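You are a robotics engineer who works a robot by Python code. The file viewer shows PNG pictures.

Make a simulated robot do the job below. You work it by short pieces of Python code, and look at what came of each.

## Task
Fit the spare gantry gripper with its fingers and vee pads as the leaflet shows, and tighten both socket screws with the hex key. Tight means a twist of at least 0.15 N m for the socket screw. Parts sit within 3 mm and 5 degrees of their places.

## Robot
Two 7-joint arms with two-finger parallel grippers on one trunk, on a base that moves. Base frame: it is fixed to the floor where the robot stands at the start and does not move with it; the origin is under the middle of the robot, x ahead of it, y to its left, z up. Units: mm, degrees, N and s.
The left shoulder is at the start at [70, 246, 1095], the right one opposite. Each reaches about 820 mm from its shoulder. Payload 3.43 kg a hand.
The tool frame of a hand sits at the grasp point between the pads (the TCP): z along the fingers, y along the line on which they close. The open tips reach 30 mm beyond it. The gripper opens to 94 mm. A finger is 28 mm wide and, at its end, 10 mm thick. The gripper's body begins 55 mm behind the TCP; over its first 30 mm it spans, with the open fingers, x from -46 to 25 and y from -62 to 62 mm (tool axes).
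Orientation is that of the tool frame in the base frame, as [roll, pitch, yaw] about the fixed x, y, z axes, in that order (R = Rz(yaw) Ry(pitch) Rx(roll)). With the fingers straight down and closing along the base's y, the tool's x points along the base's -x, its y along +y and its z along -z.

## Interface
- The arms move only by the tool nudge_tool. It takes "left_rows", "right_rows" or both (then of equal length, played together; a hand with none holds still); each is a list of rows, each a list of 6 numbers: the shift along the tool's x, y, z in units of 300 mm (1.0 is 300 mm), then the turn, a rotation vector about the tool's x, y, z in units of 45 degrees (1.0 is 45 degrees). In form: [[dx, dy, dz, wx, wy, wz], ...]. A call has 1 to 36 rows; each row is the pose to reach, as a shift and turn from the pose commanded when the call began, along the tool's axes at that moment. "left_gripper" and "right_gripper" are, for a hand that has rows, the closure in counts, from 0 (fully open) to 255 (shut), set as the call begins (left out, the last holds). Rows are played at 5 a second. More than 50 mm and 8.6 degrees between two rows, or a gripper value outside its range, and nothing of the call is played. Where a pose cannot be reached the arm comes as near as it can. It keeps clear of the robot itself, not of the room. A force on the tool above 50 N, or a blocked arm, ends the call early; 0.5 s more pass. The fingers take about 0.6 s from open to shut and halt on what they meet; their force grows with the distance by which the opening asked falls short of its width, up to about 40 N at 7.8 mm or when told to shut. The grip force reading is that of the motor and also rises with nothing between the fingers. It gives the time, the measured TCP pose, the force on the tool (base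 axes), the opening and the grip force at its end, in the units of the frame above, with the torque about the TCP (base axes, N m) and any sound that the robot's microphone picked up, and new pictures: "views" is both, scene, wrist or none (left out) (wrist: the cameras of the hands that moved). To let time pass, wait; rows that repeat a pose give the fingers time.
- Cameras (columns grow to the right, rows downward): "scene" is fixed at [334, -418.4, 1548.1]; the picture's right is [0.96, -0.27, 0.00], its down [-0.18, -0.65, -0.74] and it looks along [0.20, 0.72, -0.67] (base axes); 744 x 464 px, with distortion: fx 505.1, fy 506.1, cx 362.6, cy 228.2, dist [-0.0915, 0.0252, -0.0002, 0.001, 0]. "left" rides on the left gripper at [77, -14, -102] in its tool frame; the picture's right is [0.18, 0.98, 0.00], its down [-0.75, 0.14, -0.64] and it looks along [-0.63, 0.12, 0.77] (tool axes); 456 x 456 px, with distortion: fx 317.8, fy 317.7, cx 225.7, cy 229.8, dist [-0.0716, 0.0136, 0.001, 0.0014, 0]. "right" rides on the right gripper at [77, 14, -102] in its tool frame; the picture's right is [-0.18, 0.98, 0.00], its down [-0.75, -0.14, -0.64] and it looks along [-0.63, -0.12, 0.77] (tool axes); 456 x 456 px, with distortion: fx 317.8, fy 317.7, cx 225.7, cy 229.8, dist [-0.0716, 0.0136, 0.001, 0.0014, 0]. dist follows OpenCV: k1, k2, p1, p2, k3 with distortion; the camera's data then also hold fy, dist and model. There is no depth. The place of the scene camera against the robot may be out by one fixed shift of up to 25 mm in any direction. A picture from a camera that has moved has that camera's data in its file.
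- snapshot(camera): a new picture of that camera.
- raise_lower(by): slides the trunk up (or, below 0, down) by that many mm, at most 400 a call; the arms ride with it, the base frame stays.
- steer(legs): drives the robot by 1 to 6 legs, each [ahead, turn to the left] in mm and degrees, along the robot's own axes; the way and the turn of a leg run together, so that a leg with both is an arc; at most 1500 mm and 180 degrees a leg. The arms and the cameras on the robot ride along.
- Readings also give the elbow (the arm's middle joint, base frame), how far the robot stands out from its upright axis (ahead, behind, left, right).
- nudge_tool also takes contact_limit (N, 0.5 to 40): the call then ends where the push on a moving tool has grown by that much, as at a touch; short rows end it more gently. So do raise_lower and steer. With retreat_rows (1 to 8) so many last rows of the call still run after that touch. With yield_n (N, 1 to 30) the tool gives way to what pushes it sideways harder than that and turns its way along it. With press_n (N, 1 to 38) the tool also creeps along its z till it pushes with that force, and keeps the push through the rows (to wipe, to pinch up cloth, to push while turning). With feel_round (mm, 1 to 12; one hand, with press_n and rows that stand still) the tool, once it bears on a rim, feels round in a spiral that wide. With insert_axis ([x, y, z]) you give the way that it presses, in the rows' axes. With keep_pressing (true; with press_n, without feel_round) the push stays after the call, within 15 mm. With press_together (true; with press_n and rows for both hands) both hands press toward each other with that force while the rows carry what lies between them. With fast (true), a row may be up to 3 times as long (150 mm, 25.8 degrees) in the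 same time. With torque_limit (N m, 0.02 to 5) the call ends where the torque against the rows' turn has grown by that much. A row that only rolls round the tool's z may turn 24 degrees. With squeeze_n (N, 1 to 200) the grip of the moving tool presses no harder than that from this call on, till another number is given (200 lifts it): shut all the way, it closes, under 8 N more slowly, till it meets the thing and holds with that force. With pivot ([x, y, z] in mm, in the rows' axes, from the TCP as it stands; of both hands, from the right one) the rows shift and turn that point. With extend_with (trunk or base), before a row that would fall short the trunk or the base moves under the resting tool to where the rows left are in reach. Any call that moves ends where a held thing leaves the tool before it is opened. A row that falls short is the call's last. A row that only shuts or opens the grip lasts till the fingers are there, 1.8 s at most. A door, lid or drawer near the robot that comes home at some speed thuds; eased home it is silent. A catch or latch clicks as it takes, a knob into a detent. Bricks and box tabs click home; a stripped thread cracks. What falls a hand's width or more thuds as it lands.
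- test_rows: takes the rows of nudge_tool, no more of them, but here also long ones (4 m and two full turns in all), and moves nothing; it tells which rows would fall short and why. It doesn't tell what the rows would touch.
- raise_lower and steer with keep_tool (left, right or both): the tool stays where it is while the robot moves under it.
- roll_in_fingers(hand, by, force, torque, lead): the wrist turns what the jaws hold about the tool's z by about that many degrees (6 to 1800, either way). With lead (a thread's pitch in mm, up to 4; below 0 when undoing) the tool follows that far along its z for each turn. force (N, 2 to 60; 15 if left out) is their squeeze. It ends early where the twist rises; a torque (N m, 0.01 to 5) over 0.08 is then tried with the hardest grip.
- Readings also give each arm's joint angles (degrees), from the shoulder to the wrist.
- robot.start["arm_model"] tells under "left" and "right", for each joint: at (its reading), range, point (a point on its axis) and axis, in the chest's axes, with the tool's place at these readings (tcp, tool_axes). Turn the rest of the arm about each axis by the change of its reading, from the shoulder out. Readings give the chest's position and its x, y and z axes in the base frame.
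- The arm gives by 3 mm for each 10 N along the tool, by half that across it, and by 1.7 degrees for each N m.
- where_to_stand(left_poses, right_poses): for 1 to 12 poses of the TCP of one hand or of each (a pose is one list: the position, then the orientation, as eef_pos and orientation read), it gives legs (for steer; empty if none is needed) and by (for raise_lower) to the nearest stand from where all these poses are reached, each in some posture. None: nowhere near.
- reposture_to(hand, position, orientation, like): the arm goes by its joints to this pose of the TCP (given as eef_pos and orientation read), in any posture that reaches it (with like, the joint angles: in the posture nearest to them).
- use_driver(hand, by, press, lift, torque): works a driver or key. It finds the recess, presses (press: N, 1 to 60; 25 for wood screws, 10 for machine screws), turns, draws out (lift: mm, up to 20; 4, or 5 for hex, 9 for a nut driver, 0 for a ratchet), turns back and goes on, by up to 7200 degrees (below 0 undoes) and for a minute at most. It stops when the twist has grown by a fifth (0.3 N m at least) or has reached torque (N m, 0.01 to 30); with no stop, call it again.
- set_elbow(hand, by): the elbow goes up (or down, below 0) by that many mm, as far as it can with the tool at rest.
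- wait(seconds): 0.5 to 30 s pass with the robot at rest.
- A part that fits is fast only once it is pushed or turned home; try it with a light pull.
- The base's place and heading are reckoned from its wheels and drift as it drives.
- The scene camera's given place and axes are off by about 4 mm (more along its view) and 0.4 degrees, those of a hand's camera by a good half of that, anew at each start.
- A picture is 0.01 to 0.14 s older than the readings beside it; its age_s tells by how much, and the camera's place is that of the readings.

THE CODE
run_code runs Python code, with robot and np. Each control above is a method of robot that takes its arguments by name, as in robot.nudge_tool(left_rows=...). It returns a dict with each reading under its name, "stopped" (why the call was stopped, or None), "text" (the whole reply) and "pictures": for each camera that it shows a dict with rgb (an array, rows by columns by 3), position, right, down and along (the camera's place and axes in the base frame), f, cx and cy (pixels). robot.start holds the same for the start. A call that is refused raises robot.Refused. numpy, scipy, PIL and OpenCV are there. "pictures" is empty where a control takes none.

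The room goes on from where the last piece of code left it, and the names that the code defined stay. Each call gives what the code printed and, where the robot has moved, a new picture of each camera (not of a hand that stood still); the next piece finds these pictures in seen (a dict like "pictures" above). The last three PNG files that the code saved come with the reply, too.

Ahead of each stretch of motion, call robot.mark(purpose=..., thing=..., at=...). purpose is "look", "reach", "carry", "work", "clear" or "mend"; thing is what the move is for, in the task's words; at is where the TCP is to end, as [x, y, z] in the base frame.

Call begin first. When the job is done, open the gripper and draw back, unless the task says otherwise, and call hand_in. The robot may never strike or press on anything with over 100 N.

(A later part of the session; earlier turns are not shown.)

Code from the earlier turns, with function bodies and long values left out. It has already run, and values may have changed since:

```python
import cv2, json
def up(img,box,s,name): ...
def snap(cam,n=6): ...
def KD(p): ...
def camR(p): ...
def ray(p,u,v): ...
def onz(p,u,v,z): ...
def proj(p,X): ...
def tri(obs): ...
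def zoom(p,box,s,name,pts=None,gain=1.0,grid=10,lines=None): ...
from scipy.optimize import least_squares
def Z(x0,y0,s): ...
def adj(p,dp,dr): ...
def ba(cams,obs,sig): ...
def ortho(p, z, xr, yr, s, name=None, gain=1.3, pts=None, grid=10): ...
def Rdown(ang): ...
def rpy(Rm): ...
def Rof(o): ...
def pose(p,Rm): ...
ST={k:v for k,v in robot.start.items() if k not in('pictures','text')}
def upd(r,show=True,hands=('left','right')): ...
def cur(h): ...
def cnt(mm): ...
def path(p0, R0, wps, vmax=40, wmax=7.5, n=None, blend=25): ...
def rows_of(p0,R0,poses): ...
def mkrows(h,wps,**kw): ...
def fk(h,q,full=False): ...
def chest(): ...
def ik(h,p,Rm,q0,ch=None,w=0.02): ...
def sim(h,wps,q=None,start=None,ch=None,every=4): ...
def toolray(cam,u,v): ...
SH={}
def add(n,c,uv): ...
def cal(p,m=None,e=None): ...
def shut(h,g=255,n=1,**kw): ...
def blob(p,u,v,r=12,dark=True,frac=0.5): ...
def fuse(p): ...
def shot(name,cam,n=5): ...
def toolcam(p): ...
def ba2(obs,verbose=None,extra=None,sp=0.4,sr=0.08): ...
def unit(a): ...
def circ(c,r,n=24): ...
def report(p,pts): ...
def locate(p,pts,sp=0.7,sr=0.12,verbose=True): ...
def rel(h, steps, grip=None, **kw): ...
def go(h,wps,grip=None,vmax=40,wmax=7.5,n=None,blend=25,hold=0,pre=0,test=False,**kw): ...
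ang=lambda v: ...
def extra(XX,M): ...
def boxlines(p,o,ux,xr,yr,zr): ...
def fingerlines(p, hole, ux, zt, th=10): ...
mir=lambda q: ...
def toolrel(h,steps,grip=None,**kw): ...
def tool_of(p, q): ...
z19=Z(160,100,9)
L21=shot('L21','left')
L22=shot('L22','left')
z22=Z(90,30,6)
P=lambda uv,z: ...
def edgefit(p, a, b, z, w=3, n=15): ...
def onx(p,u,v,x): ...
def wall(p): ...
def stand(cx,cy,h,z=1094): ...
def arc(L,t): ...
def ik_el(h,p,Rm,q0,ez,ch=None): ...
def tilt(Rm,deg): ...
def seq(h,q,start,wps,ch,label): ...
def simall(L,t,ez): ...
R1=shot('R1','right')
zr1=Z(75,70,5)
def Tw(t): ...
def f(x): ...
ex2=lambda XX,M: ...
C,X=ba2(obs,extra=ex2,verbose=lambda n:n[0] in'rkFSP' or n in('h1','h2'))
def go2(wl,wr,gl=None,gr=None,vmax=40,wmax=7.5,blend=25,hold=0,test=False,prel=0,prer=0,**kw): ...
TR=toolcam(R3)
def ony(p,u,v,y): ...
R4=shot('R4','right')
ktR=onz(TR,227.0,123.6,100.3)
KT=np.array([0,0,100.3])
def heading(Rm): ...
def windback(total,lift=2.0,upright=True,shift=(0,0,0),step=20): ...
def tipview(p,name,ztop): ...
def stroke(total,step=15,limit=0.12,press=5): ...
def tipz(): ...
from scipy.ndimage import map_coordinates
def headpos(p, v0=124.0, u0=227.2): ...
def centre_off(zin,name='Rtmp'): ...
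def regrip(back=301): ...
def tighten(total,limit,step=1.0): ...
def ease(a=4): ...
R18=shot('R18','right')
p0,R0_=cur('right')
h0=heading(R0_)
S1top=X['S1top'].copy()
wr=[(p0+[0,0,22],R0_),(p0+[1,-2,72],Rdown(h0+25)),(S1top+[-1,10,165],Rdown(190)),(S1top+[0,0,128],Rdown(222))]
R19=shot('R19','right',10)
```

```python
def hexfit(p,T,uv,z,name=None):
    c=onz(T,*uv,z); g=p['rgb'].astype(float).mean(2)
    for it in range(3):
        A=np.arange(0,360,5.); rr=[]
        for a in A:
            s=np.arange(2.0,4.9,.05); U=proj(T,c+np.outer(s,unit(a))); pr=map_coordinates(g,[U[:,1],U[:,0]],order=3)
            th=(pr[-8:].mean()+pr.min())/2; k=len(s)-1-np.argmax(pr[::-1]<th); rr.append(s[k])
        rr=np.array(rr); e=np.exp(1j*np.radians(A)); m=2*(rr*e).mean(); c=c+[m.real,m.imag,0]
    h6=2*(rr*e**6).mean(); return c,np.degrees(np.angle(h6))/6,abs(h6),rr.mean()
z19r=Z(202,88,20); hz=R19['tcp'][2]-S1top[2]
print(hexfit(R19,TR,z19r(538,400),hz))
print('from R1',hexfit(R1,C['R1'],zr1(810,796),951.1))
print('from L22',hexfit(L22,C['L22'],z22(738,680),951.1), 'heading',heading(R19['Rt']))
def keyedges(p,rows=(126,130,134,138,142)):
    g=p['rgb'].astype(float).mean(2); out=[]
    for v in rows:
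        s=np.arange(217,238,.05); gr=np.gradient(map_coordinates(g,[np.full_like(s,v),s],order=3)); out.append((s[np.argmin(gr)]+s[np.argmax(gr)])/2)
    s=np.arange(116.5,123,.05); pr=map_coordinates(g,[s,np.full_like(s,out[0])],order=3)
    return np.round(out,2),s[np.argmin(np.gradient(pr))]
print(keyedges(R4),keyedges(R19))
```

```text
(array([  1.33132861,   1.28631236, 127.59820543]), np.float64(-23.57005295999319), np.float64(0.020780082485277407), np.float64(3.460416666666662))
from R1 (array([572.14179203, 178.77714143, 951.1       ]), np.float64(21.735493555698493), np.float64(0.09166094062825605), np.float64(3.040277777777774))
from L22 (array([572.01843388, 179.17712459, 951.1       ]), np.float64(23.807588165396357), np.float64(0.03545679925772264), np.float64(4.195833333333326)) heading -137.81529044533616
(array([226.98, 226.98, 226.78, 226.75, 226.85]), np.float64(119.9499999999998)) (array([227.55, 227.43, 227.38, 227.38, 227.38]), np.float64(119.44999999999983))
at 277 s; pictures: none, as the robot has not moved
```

```python
from scipy.ndimage import gaussian_filter
def hextemp(p,T,uv,z,sig=0.7):
    c=onz(T,*uv,z); u0,v0=int(round(uv[0])),int(round(uv[1])); N=9; ss=5
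    us=np.arange(u0-N-.4,u0+N+.41,.2); vs=np.arange(v0-N-.4,v0+N+.41,.2); UU,VV=np.meshgrid(us,vs)
    K,D=KD(T); xy=cv2.undistortPoints(np.c_[UU.ravel(),VV.ravel()].reshape(-1,1,2),K,D)[:,0]; d=np.c_[xy,np.ones(len(xy))]@camR(T); o=np.array(T['position'])
    Pp=(o+d*((z-o[2])/d[:,2])[:,None]).reshape(*UU.shape,3)[...,:2]-c[:2]
    g=p['rgb'].astype(float).mean(2)[v0-N:v0+N+1,u0-N:u0+N+1]; Pc=Pp[2::5,2::5]; rad=np.linalg.norm(Pc,axis=2); m=(rad<4.9)&(rad>2.0)
    out=[]
    for a in range(0,60,4):
        def f(x):
            dd=np.max([ (Pp-x[:2])@unit(a+30+60*k)[:2] for k in range(6)],axis=0)
            t=gaussian_filter(1/(1+np.exp(-(dd-x[2])/0.04)),x[3]*5)[2::5,2::5][m]
            B=np.c_[t,1-t,(1-t)*Pc[m][:,0],(1-t)*Pc[m][:,1],t*Pc[m][:,0],t*Pc[m][:,1]]; return B@np.linalg.lstsq(B,g[m],rcond=None)[0]-g[m]
        s=least_squares(f,[0,0,3.1,sig],diff_step=1e-3,x_scale=1,max_nfev=15); out.append((a,round(np.sqrt(np.mean(s.fun**2)),2),s.x.round(2)))
    print([(a,e) for a,e,_ in out]); b=min(out,key=lambda t:t[1]); print('best',b); return b[0]
a19=hextemp(R19,TR,z19r(538,400),hz); print('base angle',(heading(R19['Rt'])-a19)%60)
hextemp(R1,C['R1'],zr1(810,796),951.1); hextemp(L22,C['L22'],z22(738,680),951.1,1.2); hextemp(L21,cal(L21),z19(590,838),951.1,1.2)
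```

```text
[(0, np.float64(2.09)), (4, np.float64(2.09)), (8, np.float64(2.06)), (12, np.float64(2.01)), (16, np.float64(1.95)), (20, np.float64(1.88)), (24, np.float64(1.82)), (28, np.float64(1.78)), (32, np.float64(1.78)), (36, np.float64(1.81)), (40, np.float64(1.86)), (44, np.float64(1.92)), (48, np.float64(1.99)), (52, np.float64(2.04)), (56, np.float64(2.08))]
best (28, np.float64(1.78), array([-0.04, -0.08,  3.37,  0.68]))
base angle 14.18470955466384
[(0, np.float64(2.21)), (4, np.float64(2.06)), (8, np.float64(2.0)), (12, np.float64(2.03)), (16, np.float64(2.44)), (20, np.float64(2.56)), (24, np.float64(1.95)), (28, np.float64(1.95)), (32, np.float64(2.51)), (36, np.float64(2.67)), (40, np.float64(2.68)), (44, np.float64(2.7)), (48, np.float64(2.7)), (52, np.float64(2.7)), (56, np.float64(2.67))]
best (24, np.float64(1.95), array([2.22, 1.4 , 2.91, 0.9 ]))
[(0, np.float64(2.54)), (4, np.float64(2.52)), (8, np.float64(2.5)), (12, np.float64(2.48)), (16, np.float64(2.47)), (20, np.float64(2.48)), (24, np.float64(2.49)), (28, np.float64(2.51)), (32, np.float64(2.54)), (36, np.float64(2.56)), (40, np.float64(2.58)), (44, np.float64(2.59)), (48, np.float64(2.59)), (52, np.float64(2.58)), (56, np.float64(2.56))]
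best (16, np.float64(2.47), array([-0.11,  0.45,  3.74,  1.75]))
[(0, np.float64(3.55)), (4, np.float64(3.53)), (8, np.float64(3.51)), (12, np.float64(3.48)), (16, np.float64(3.46)), (20, np.float64(3.45)), (24, np.float64(3.45)), (28, np.float64(3.44)), (32, np.float64(3.43)), (36, np.float64(3.44)), (40, np.float64(3.46)), (44, np.float64(3.49)), (48, np.float64(3.53)), (52, np.float64(3.55)), (56, np.float64(3.55))]
best (32, np.float64(3.43), array([-0.29, -0.91,  3.96,  1.74]))
at 277 s; pictures: none, as the robot has not moved
```

```python
REF=onz(TR,227.75,112.8,103.5); ktR=onz(TR,227.55,123.15,100.3)
s=onz(TR,*z19r(538,398),hz); p0,R0_=cur('right')
tipnow=p0+R0_@s; Rn=Rdown(193); tg=tipnow+[0,0,3]-Rn@ktR
r=go('right',[(tg,Rn)],vmax=8,wmax=8,hold=1)
ZIN1=S1top[2]-4.8+100.3
d,h=centre_off(ZIN1,'R20'); tipview(SH['R20'],'a.png',S1top[2])
```

```text
t 278.6 stopped: None
  right [571.6, 179.7, 1055.1] [-180.0, 0.1, -166.7] F [0.5, -0.4, -0.7] T [0.02, -0.01, 0.01] open 5.2 grip 39.5
   q [124.0, 31.6, 78.9, 105.7, 84.4, 109.2, -129.6] elbow [598.5, -150.9, 1230.6]
  out [687.0, 272.0, 381.0, 438.0] chest [166.7, 40.9, 1090.7] {}
head 226.3 108.49 18.7 h 7.8 off [ 0.38 -0.9 ]
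at 279 s; pictures: scene, right, a.png
```

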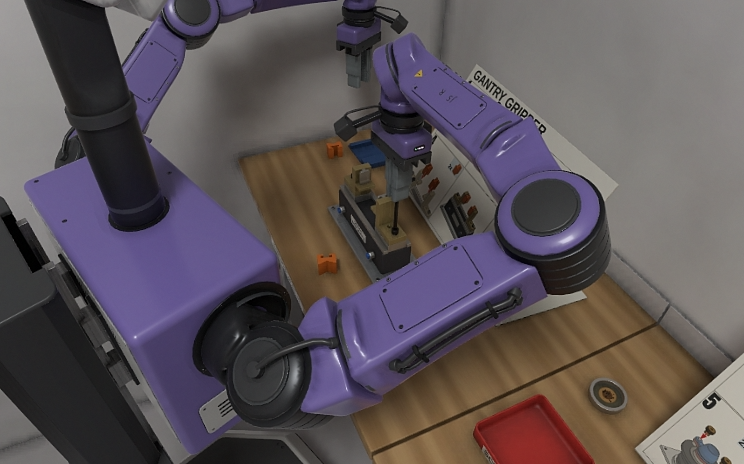

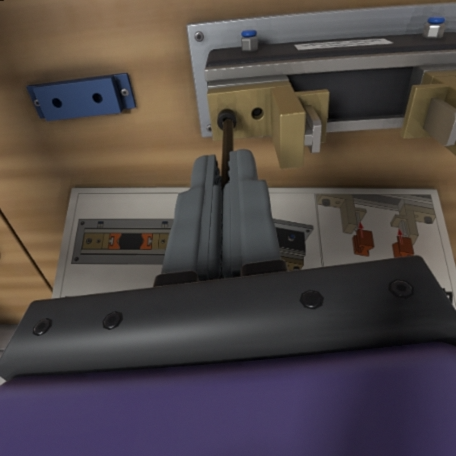

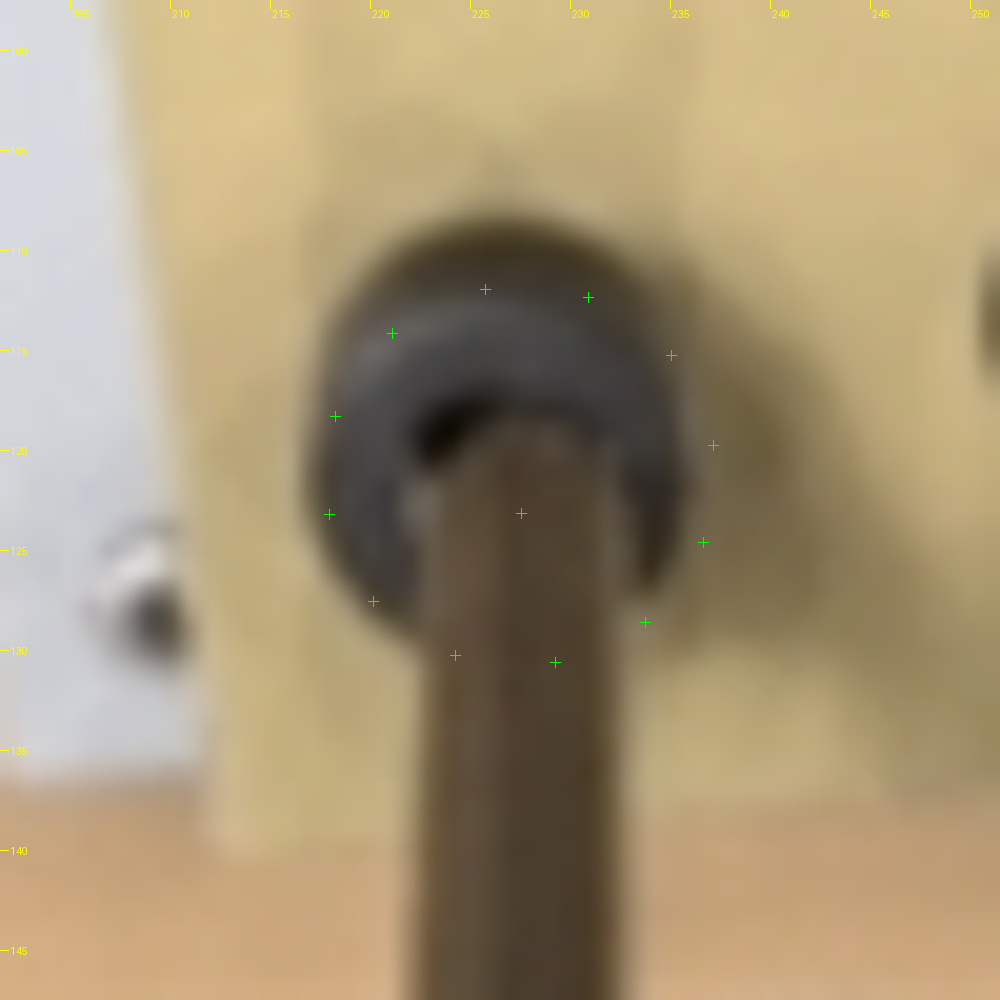

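```python
robot.mark(purpose='work',thing='first socket screw',at=[571.1,178.4,1043.3])
r=toolrel('right',[[d[0],d[1],z] for z in np.r_[0.5,np.arange(2,h+5.1,2.2)]],contact_limit=5)
print('above full depth',cur('right')[0][2]-ZIN1)
d,h=centre_off(ZIN1,'R21'); tipview(SH['R21'],'a.png',S1top[2])
```

```text
t 280.6 stopped: stopped in row 6 (right hand): the force on the tool changed by as much as was asked; the commanded pose now lies on the row's line, as far along as the tool got
  right [571.9, 177.1, 1047.4] [-180.0, 0.1, -166.7] F [0.2, -0.7, 0.7] T [-0.02, -0.03, 0.01] open 5.1 grip 39.8
   q [123.3, 31.9, 78.6, 106.5, 84.0, 108.2, -128.8] elbow [597.8, -156.0, 1229.2]
  out [687.0, 272.0, 381.0, 440.0] chest [166.6, 40.8, 1090.7] {}
above full depth 0.7783099314451647
head 227.83 112.61 19.6 h 0.4 off [-0.02  0.05]
at 281 s; pictures: scene, right, a.png
```

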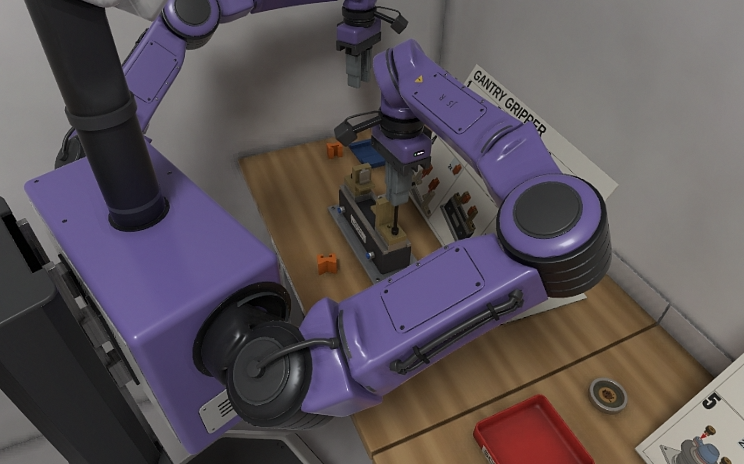

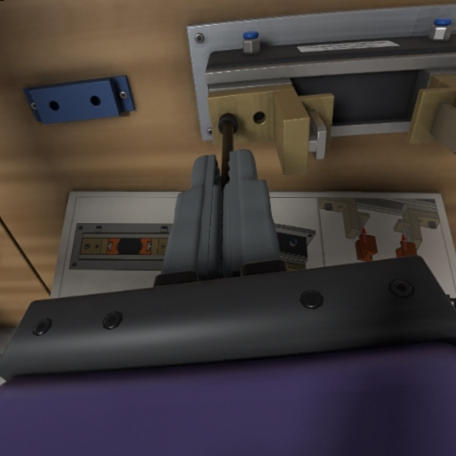

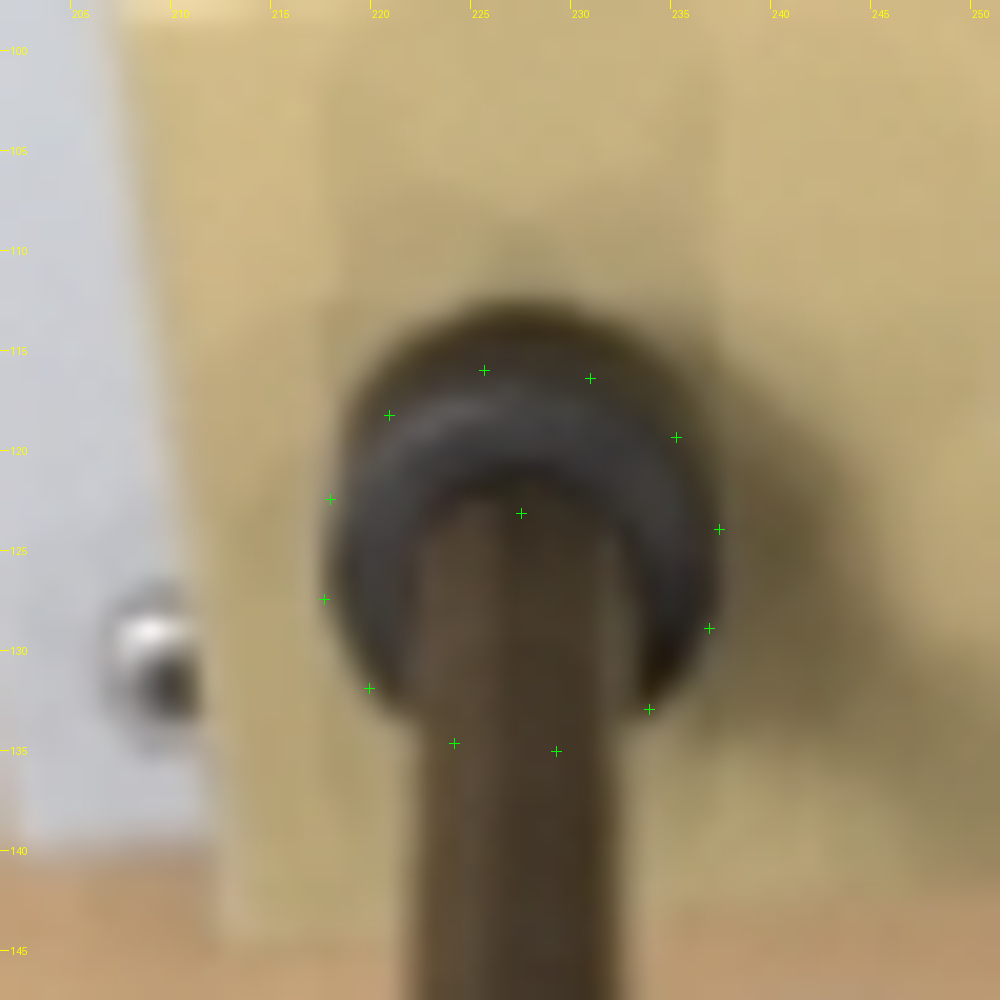

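```python
t,r=stroke(282,step=14,limit=0.1); TURN1=720+t
assert r['stopped'] is None
dz=regrip(301)
if dz<1.8:
    t,r=stroke(304,step=14,limit=0.1); TURN1+=t
print(TURN1)
```

```text
t 285.6 stopped: None
  right [571.1, 177.9, 1045.8] [-179.8, -0.1, -88.9] F [-0.3, -0.3, 5.7] T [-0.1, -0.06, 0.0] open 5.1 grip 40.5
   q [114.6, 32.8, 87.7, 106.6, 74.0, 116.3, 151.9] elbow [612.1, -153.0, 1200.0]
  out [686.0, 272.0, 381.0, 439.0] chest [166.5, 40.5, 1090.7] {}
turned 282.2 tip [571.5 177.7 945.5]
t 290.2 stopped: None
  right [572.0, 179.0, 1053.9] [180.0, 0.1, -148.0] F [1.0, -0.4, -0.9] T [-0.03, 0.03, 0.02] open 5.1 grip 39.6
   q [126.0, 31.4, 76.7, 106.1, 86.7, 106.9, -147.8] elbow [592.1, -156.6, 1236.8]
  out [687.0, 272.0, 381.0, 439.0] chest [166.8, 40.8, 1090.7] {}
head 226.57 109.38 19.1 h 7.7 off [-0.25 -0.84]
t 292.3 stopped: stopped in row 6 (right hand): the force on the tool changed by as much as was asked; the commanded pose now lies on the row's line, as far along as the tool got
  right [572.7, 177.4, 1046.2] [179.7, -0.1, -148.0] F [-1.6, 0.8, 0.3] T [0.05, 0.07, -0.01] open 5.1 grip 40.1
   q [125.2, 32.0, 76.4, 106.7, 86.6, 105.9, -147.4] elbow [592.9, -158.5, 1237.1]
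  out [686.0, 272.0, 381.0, 441.0] chest [166.4, 40.9, 1090.7] {}
depth against before 0.4
t 297.6 stopped: None
  right [570.3, 177.6, 1044.4] [180.0, -0.1, -92.1] F [-1.8, 1.2, 4.4] T [0.07, 0.16, 0.0] open 5.1 grip 39.9
   q [119.2, 32.5, 82.5, 106.5, 79.7, 111.5, 156.0] elbow [607.0, -153.8, 1216.1]
  out [686.0, 272.0, 381.0, 440.0] chest [164.2, 41.3, 1090.7] {}
turned 304.1 tip [570.3 177.4 944.1]
1306.3
at 298 s; pictures: scene, right
```

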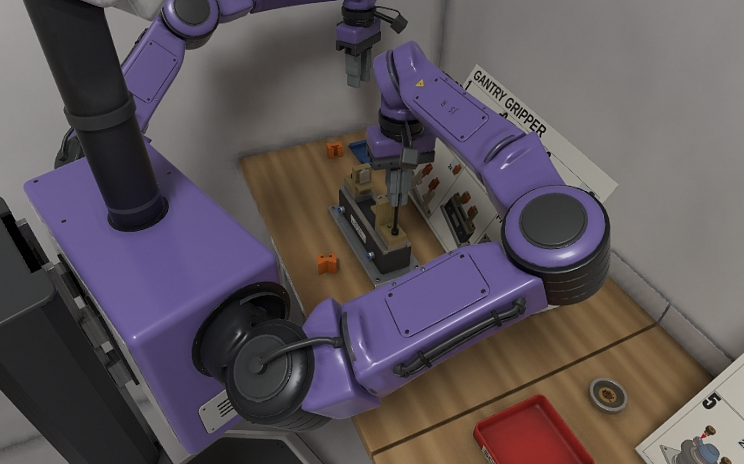

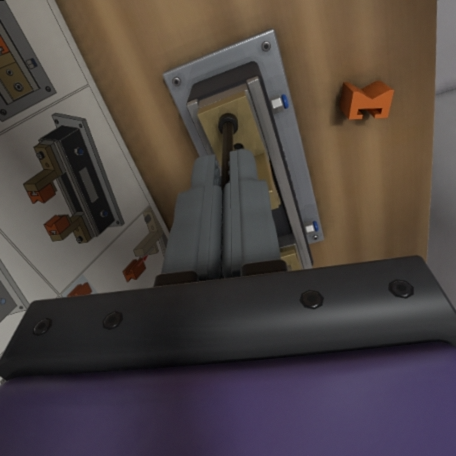

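```python
dz=regrip(301)
if dz<1.8:
    t,r=stroke(300,step=9.2,limit=0.1); TURN1+=t
print(TURN1)
```

```text
t 302.0 stopped: None
  right [574.4, 178.7, 1052.9] [-179.8, -0.1, -151.2] F [-1.3, 1.1, 0.0] T [-0.01, 0.0, 0.0] open 5.1 grip 40.0
   q [127.2, 31.1, 75.2, 105.6, 88.0, 106.2, -145.1] elbow [586.9, -156.9, 1241.6]
  out [687.0, 272.0, 381.0, 438.0] chest [166.7, 40.9, 1090.5] {}
head 228.94 106.6 19.1 h 8.2 off [1.16 1.04]
t 304.0 stopped: stopped in row 7 (right hand): the force on the tool changed by as much as was asked; the commanded pose now lies on the row's line, as far along as the tool got
  right [571.3, 177.4, 1045.3] [-179.8, -0.1, -150.9] F [0.6, -0.1, 0.8] T [0.03, -0.02, 0.0] open 5.1 grip 39.8
   q [126.4, 31.2, 75.0, 106.5, 87.7, 105.0, -144.4] elbow [592.8, -156.9, 1237.5]
  out [687.0, 272.0, 381.0, 439.0] chest [166.7, 40.7, 1090.4] {}
depth against before 0.9
t 311.4 stopped: None
  right [570.6, 179.8, 1043.7] [-179.5, -0.2, -90.9] F [0.3, -0.9, 5.3] T [0.05, -0.02, 0.04] open 5.1 grip 39.7
   q [122.7, 31.9, 78.9, 106.9, 83.2, 108.2, 155.9] elbow [597.0, -153.6, 1227.7]
  out [686.0, 272.0, 381.0, 440.0] chest [166.4, 40.7, 1090.5] {}
turned 300.0 tip [571.5 179.4 943.4]
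1606.3
at 311 s; pictures: scene
```

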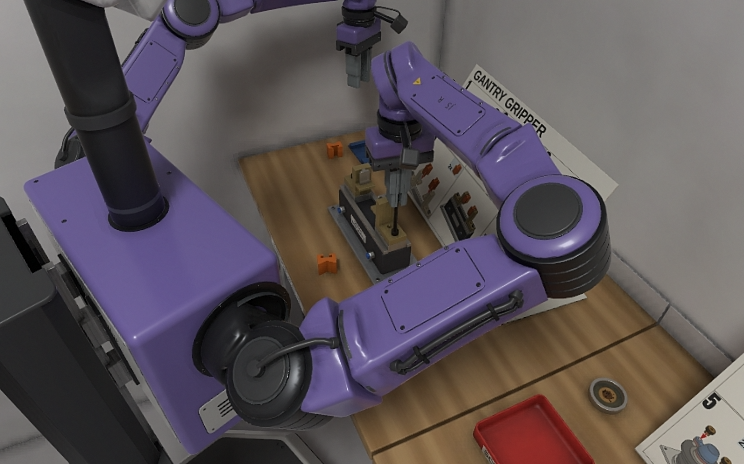

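```python
dz=regrip(182)
if dz<1.8:
    t,r=tighten(88,0.3,step=2.5); TURN1+=t
print(TURN1)
R22=shot('R22','right'); print(R22['tcp'],headpos(R22)); zoom(R22,(130,40,330,200),6,'a.png',gain=1.5)
```

```text
t 314.7 stopped: None
  right [572.1, 178.5, 1052.8] [179.9, -0.2, 90.6] F [-0.3, 0.6, 0.4] T [0.02, -0.02, 0.0] open 5.1 grip 40.0
   q [126.6, 31.4, 75.8, 106.3, 87.6, 105.9, -26.3] elbow [592.1, -161.2, 1240.7]
  out [687.0, 272.0, 381.0, 439.0] chest [166.8, 40.8, 1090.5] {}
head 227.82 106.37 18.5 h 8.4 off [1.37 0.31]
t 316.3 stopped: stopped in row 6 (right hand): the force on the tool changed by as much as was asked; the commanded pose now lies on the row's line, as far along as the tool got
  right [572.0, 178.4, 1048.3] [-180.0, -0.2, 91.2] F [0.5, -0.2, 0.6] T [-0.01, -0.01, -0.02] open 5.1 grip 39.6
   q [126.3, 31.3, 75.7, 106.2, 87.5, 105.6, -26.7] elbow [593.2, -154.7, 1239.0]
  out [687.0, 272.0, 381.0, 439.0] chest [166.7, 40.8, 1090.4] {}
depth against before 4.6
1606.3
[ 572.76052292  178.04942983 1048.25366438] (np.float64(226.4068246823051), np.float64(111.82619282246351), np.float64(19.51159821600706))
at 316 s; pictures: scene, right, a.png
```

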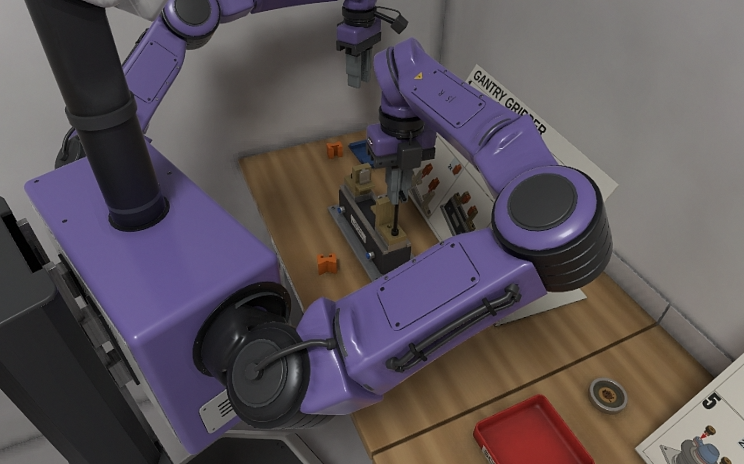

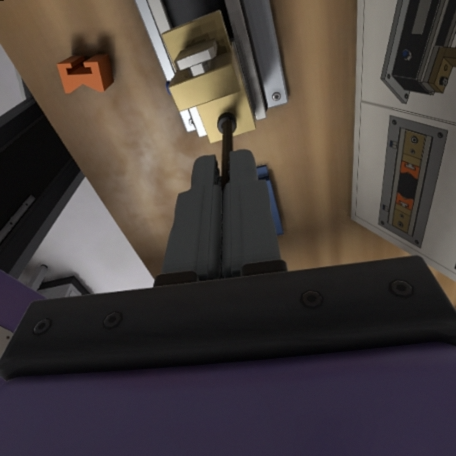

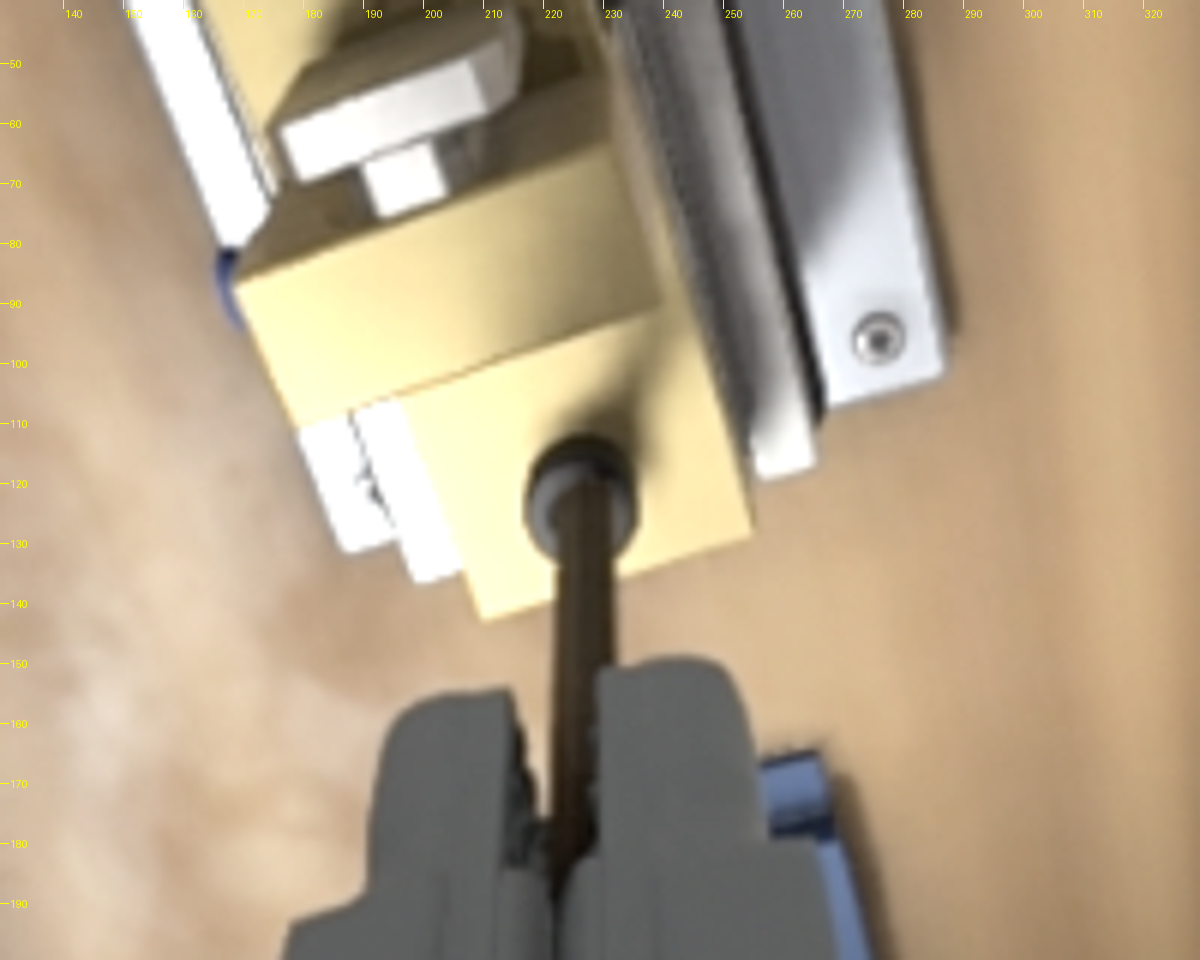

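```python
d,h=centre_off(1043.6,'R23'); dd=d[:2]*1.2
r=toolrel('right',[[dd[0]*k,dd[1]*k,0] for k in (.4,.8,1,1,1,1,1,1,1)],press_n=4)
print('above full depth',cur('right')[0][2]-1043.6); d,h=centre_off(1043.6,'R24'); tipview(SH['R24'],'a.png',948.2)
```

```text
head 226.43 111.81 19.5 h 4.7 off [-0.8  -1.03]
t 318.4 stopped: None
  right [570.2, 177.8, 1043.3] [179.7, -0.3, 91.1] F [1.3, 0.0, 4.9] T [-0.03, 0.0, 0.0] open 5.1 grip 40.4
   q [125.8, 31.8, 75.6, 107.2, 87.1, 104.7, -25.9] elbow [594.5, -159.6, 1238.4]
  out [686.0, 272.0, 381.0, 441.0] chest [166.4, 40.6, 1090.6] {}
above full depth -0.2999999999999545
head 227.43 112.53 19.8 h -0.7 off [ 0.47 -0.13]
at 318 s; pictures: scene, right, a.png
```

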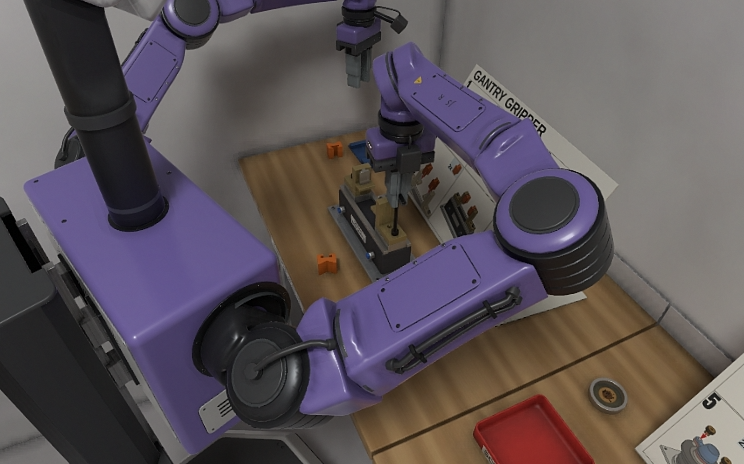

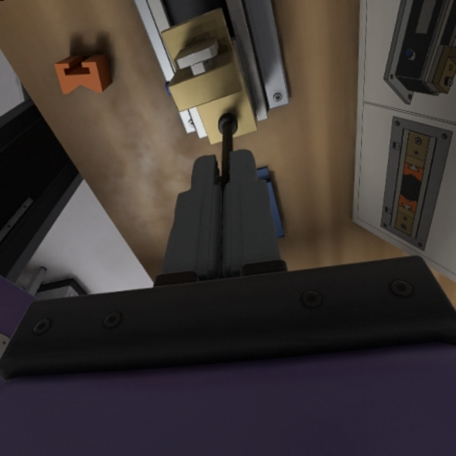

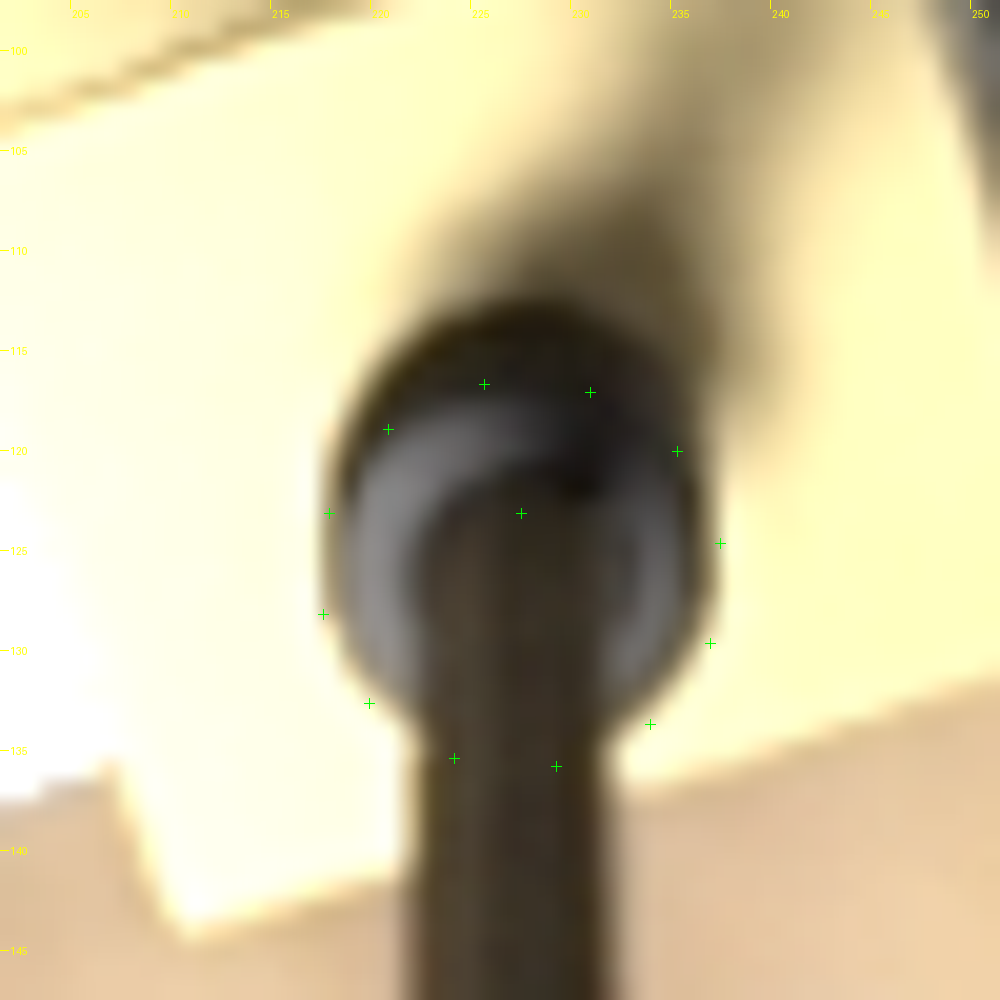

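```python
print(cur('right'), cur('left'))
print(ST.keys())
```

```text
(array([ 570.2,  177.8, 1043.3]), array([[-0.01919718,  0.99980253,  0.00513448],
       [ 0.99980201,  0.01916977,  0.00533544],
       [ 0.00523596,  0.00523589, -0.99997258]])) (array([ 612.3,  554.4, 1072.2]), array([[ 0.63876684, -0.76939956, -0.00111486],
       [-0.76939838, -0.63876782,  0.00134285],
       [-0.00174533, -0.        , -0.99999848]]))
dict_keys(['stopped', 'time', 'left_eef_pos', 'left_orientation', 'left_wrist_force', 'left_torque', 'left_opening', 'left_grip_force', 'left_joint angles', 'left_elbow', 'right_eef_pos', 'right_orientation', 'right_wrist_force', 'right_torque', 'right_opening', 'right_grip_force', 'right_joint angles', 'right_elbow', 'trunk travel left (down, up)', 'robot x, y, heading', 'stands out', 'chest position', 'chest axes', 'arm_model', "left joints allow a turn about the tool's z of", 'left_mean force', 'right_mean force', 'stopped in row 8 (left hand)', 'stopped in row 9 (left hand)', 'stopped in row 11 (left hand)', 'fingers rolled', 'strokes', "right joints allow a turn about the tool's z of", 'turned', 'stopped in row 6 (right hand)', 'stopped in row 5 (right hand)', 'stopped in row 7 (right hand)', 'stopped in row 30 (right hand)', 'stopped in row 24 (right hand)'])
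at 318 s; pictures: none, as the robot has not moved
```

```python
robot.mark(purpose="work",thing="socket screw (near finger), tighten with the hex key",at=[570.2,177.8,1043])
t,r=tighten(88,0.3,step=2.5)
print(r['text'])
```

```text
t 325.9 stopped: None
  right [569.7, 178.1, 1043.0] [-179.8, -0.4, 3.6] F [0.4, 0.6, 4.9] T [-0.03, -0.04, 0.04] open 5.1 grip 39.9
   q [125.0, 31.9, 76.5, 107.4, 85.9, 105.6, 61.8] elbow [597.0, -160.0, 1235.0]
  out [686.0, 272.0, 381.0, 441.0] chest [166.4, 40.8, 1090.5] {}
turned 87.5
time: 325.9
left_eef_pos: [612.3, 554.6, 1072.2]
left_orientation: [-180.0, 0.1, -50.3]
left_wrist_force: [2.3, 0.3, -0.1]
left_torque: [0.02, -0.02, 0.01]
left_opening: 25.7
left_grip_force: 0.1
left_joint angles: [129.9, 15.5, 31.8, 51.0, 112.9, 106.0, -98.3]
left_elbow: [293.0, 456.1, 1251.6]
right_eef_pos: [569.7, 178.1, 1043.0]
right_orientation: [-179.8, -0.4, 3.6]
right_wrist_force: [0.4, 0.6, 4.9]
right_torque: [-0.03, -0.04, 0.04]
right_opening: 5.1
right_grip_force: 39.9
right_joint angles: [125.0, 31.9, 76.5, 107.4, 85.9, 105.6, 61.8]
right_elbow: [597.0, -160.0, 1235.0]
right joints allow a turn about the tool's z of: [110.0, -230.0]
trunk travel left (down, up): [-670.0, 170.0]
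robot x, y, heading: [162.8, 41.4, 27.5]
stands out: [686.0, 272.0, 381.0, 441.0]
chest position: [166.4, 40.8, 1090.5]
chest axes: [[0.8861, 0.4634, 0.0002], [-0.4634, 0.8861, -0.0002], [-0.0002, 0.0001, 1.0]]
at 326 s; pictures: scene, right
```

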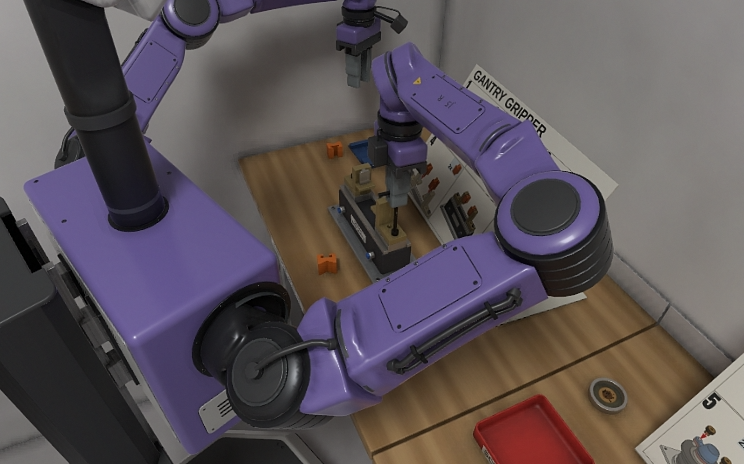

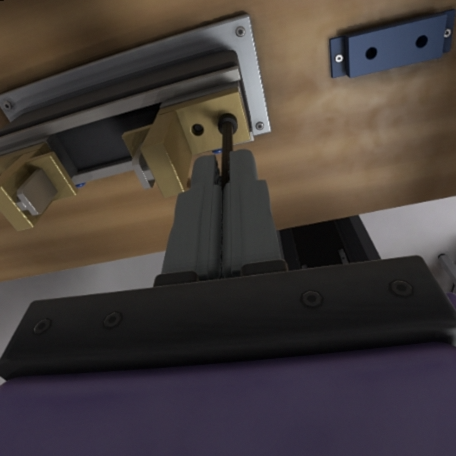

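```python
t,r=tighten(95,0.28,step=2.5)
print(r['stopped'])
```

```text
Traceback (most recent call last):
  File "code101", line 1, in <module>
    t,r=tighten(95,0.28,step=2.5)
        ~~~~~~~^^^^^^^^^^^^^^^^^^
  File "code87", line 5, in tighten
    r=upd(robot.nudge_tool(right_rows=rows,press_n=6,torque_limit=limit),hands=('right',))
          ~~~~~~~~~~~~~~~~^^^^^^^^^^^^^^^^^^^^^^^^^^^^^^^^^^^^^^^^^^^^^^
Refused: the rows must be a list of 1 to 36 entries
at 326 s; pictures: none, as the robot has not moved
```

```python
t,r=tighten(90,0.28,step=2.5)
print(r['stopped'])
```

```text
t 333.6 stopped: None
  right [570.2, 178.5, 1042.0] [-179.7, 0.0, -86.4] F [-0.4, 0.9, 5.6] T [0.11, -0.01, 0.03] open 5.1 grip 40.8
   q [123.5, 31.9, 77.9, 106.9, 84.4, 107.1, 151.4] elbow [602.3, -157.4, 1226.8]
  out [686.0, 272.0, 381.0, 440.0] chest [166.3, 40.7, 1090.5] {}
turned 90.0
None
at 334 s; pictures: scene, right
```

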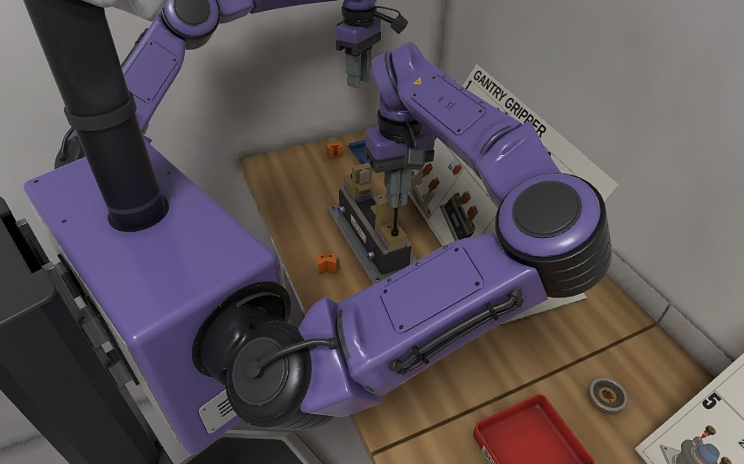

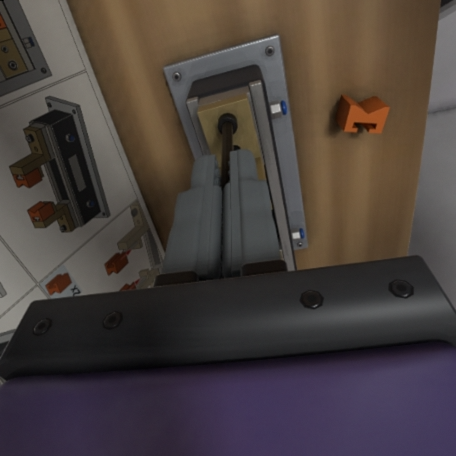

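```python
p=shot('R80','right'); s=shot('S80','scene')
zoom(p,(185,80,275,180),8,'a.png',gain=1.8)
zoom(s,(360,185,430,260),10,'b.png',gain=1.6)
print([k for k in SH.keys()][-30:])
```

```text
['L34', 'L35', 'L36', 'R2', 'R3', 'L37', 'R4', 'R5', 'R6', 'R7', 'R8', 'R9', 'R10', 'R11', 'R12', 'R13', 'R14', 'R15', 'Rtmp', 'R16', 'R17', 'R18', 'R19', 'R20', 'R21', 'R22', 'R23', 'R24', 'R80', 'S80']
at 334 s; pictures: a.png, b.png
```

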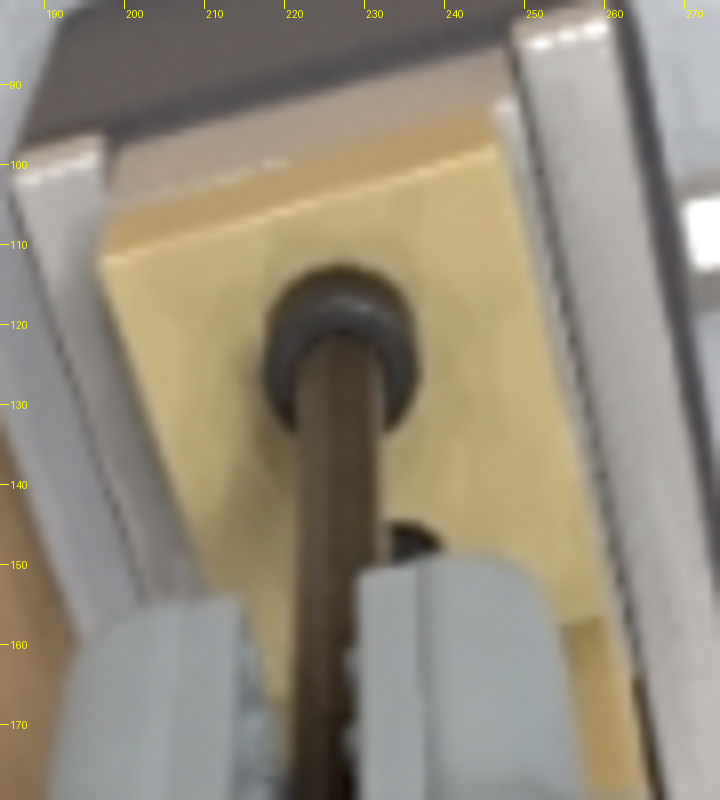

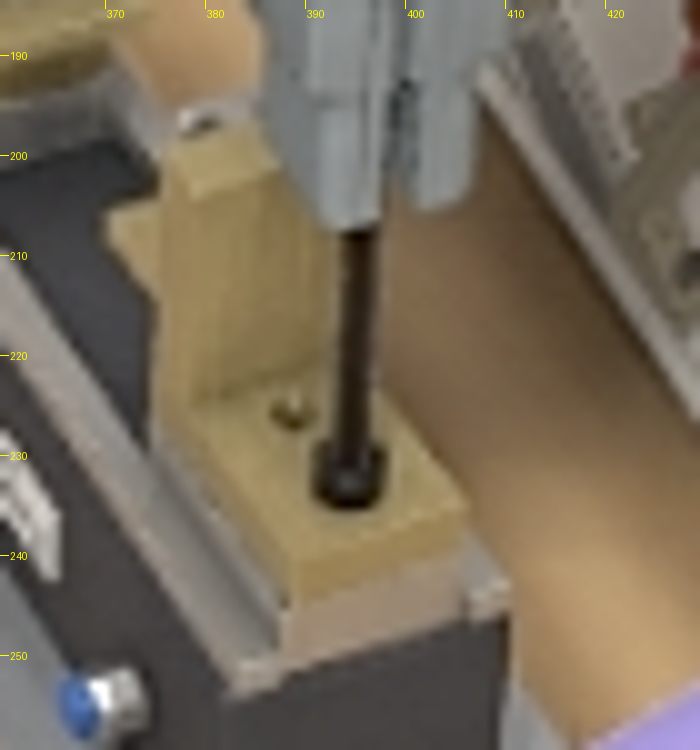

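```python
z0=cur('right')[0][2]; print(cur('right')[0]+cur('right')[1]@KT)
windback(241,lift=10,upright=False)
d,h=centre_off(z0)
tipview(SH['Rtmp'],'a.png',z0-103.5+0)
print(d,h)
```

```text
[570.72413087 178.53297552 941.70137489]
t 337.5 stopped: None
  right [570.1, 177.7, 1051.1] [-180.0, 0.1, 154.7] F [0.9, 0.8, -0.4] T [-0.01, 0.0, -0.07] open 5.1 grip 39.7
   q [127.6, 31.0, 74.7, 106.3, 88.6, 105.2, -90.2] elbow [589.0, -157.2, 1244.2]
  out [687.0, 272.0, 381.0, 438.0] chest [166.7, 40.8, 1090.5] {}
head 228.63 109.39 19.0 h 8.9 off [-0.92  0.46]
[-0.92218377  0.46022356  8.94296084] 8.942960842013235
at 338 s; pictures: scene, right, a.png
```

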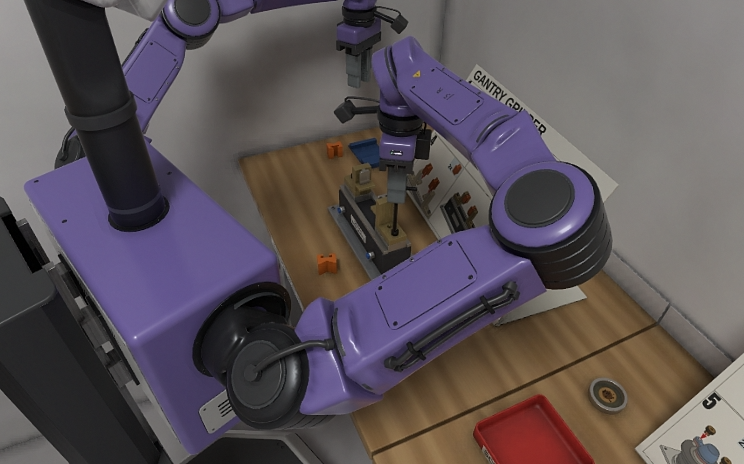

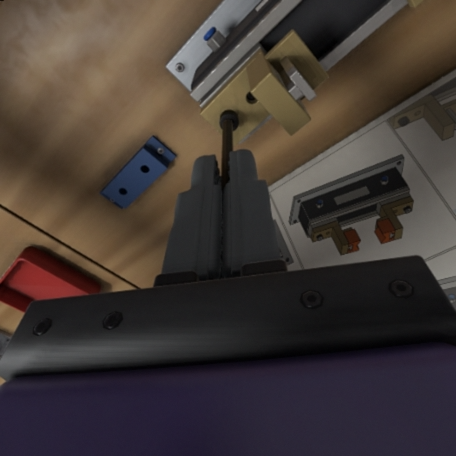

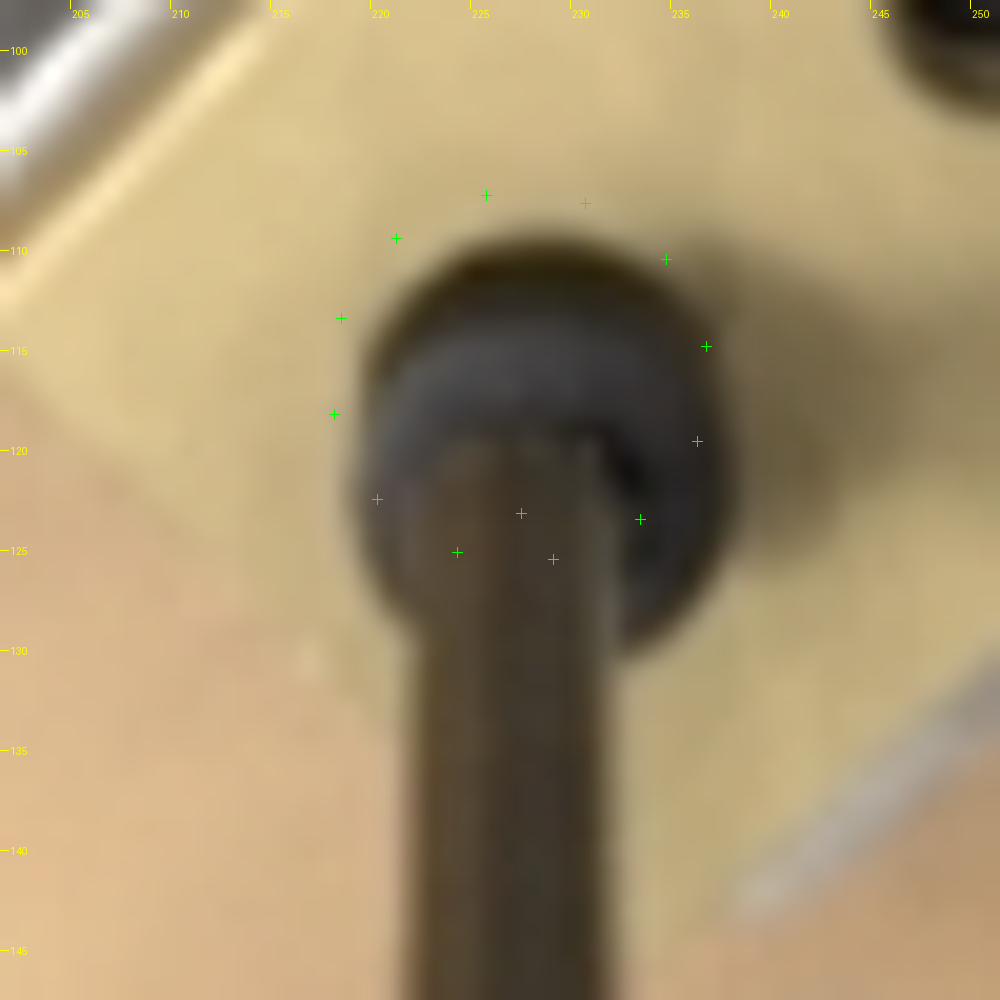

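```python
toolrel('right',[[d[0],d[1],z] for z in np.r_[0.5,np.arange(2,h+5.1,2.2)]],contact_limit=5)
dz=cur('right')[0][2]-z0; print('depth against before',round(dz,1))
```

```text
t 339.5 stopped: stopped in row 7 (right hand): the force on the tool changed by as much as was asked; the commanded pose now lies on the row's line, as far along as the tool got
  right [571.6, 177.6, 1043.4] [-179.9, 0.2, 154.5] F [-0.1, -0.3, -0.2] T [0.03, 0.02, 0.01] open 5.1 grip 40.0
   q [126.8, 31.1, 74.4, 106.7, 88.2, 104.3, -89.5] elbow [590.5, -158.3, 1241.9]
  out [687.0, 272.0, 381.0, 439.0] chest [166.6, 40.7, 1090.4] {}
depth against before 1.4
at 339 s; pictures: scene, right
```

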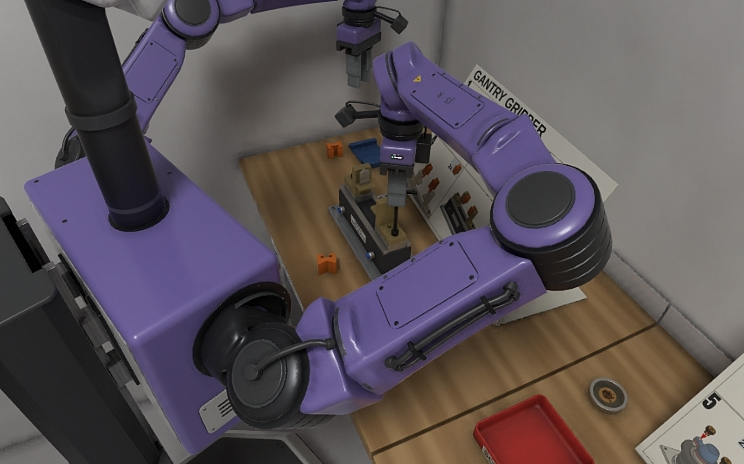

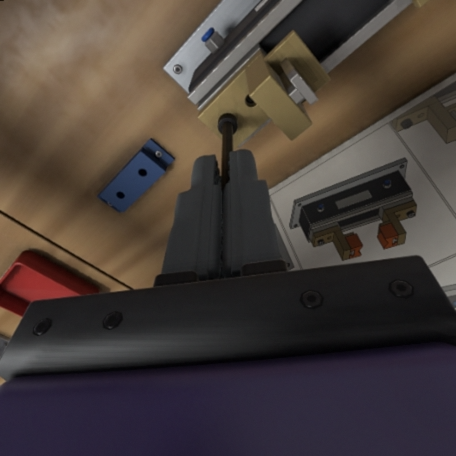

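```python
t,r=tighten(108,0.28,step=3.0)
print(r['stopped'])
```

```text
t 346.3 stopped: stopped in row 22 (right hand): the torque grew by the amount asked; the commanded pose is now the measured one
  right [571.7, 177.1, 1043.3] [-179.8, 0.2, 95.8] F [-0.6, 0.1, 0.4] T [-0.02, 0.03, 0.01] open 5.2 grip 39.9
   q [126.4, 31.4, 74.8, 106.8, 88.0, 104.6, -30.8] elbow [592.5, -156.0, 1240.2]
  out [687.0, 272.0, 381.0, 440.0] chest [166.8, 40.8, 1090.4] {}
turned 58.7
stopped in row 22 (right hand): the torque grew by the amount asked; the commanded pose is now the measured one
at 346 s; pictures: scene, right
```

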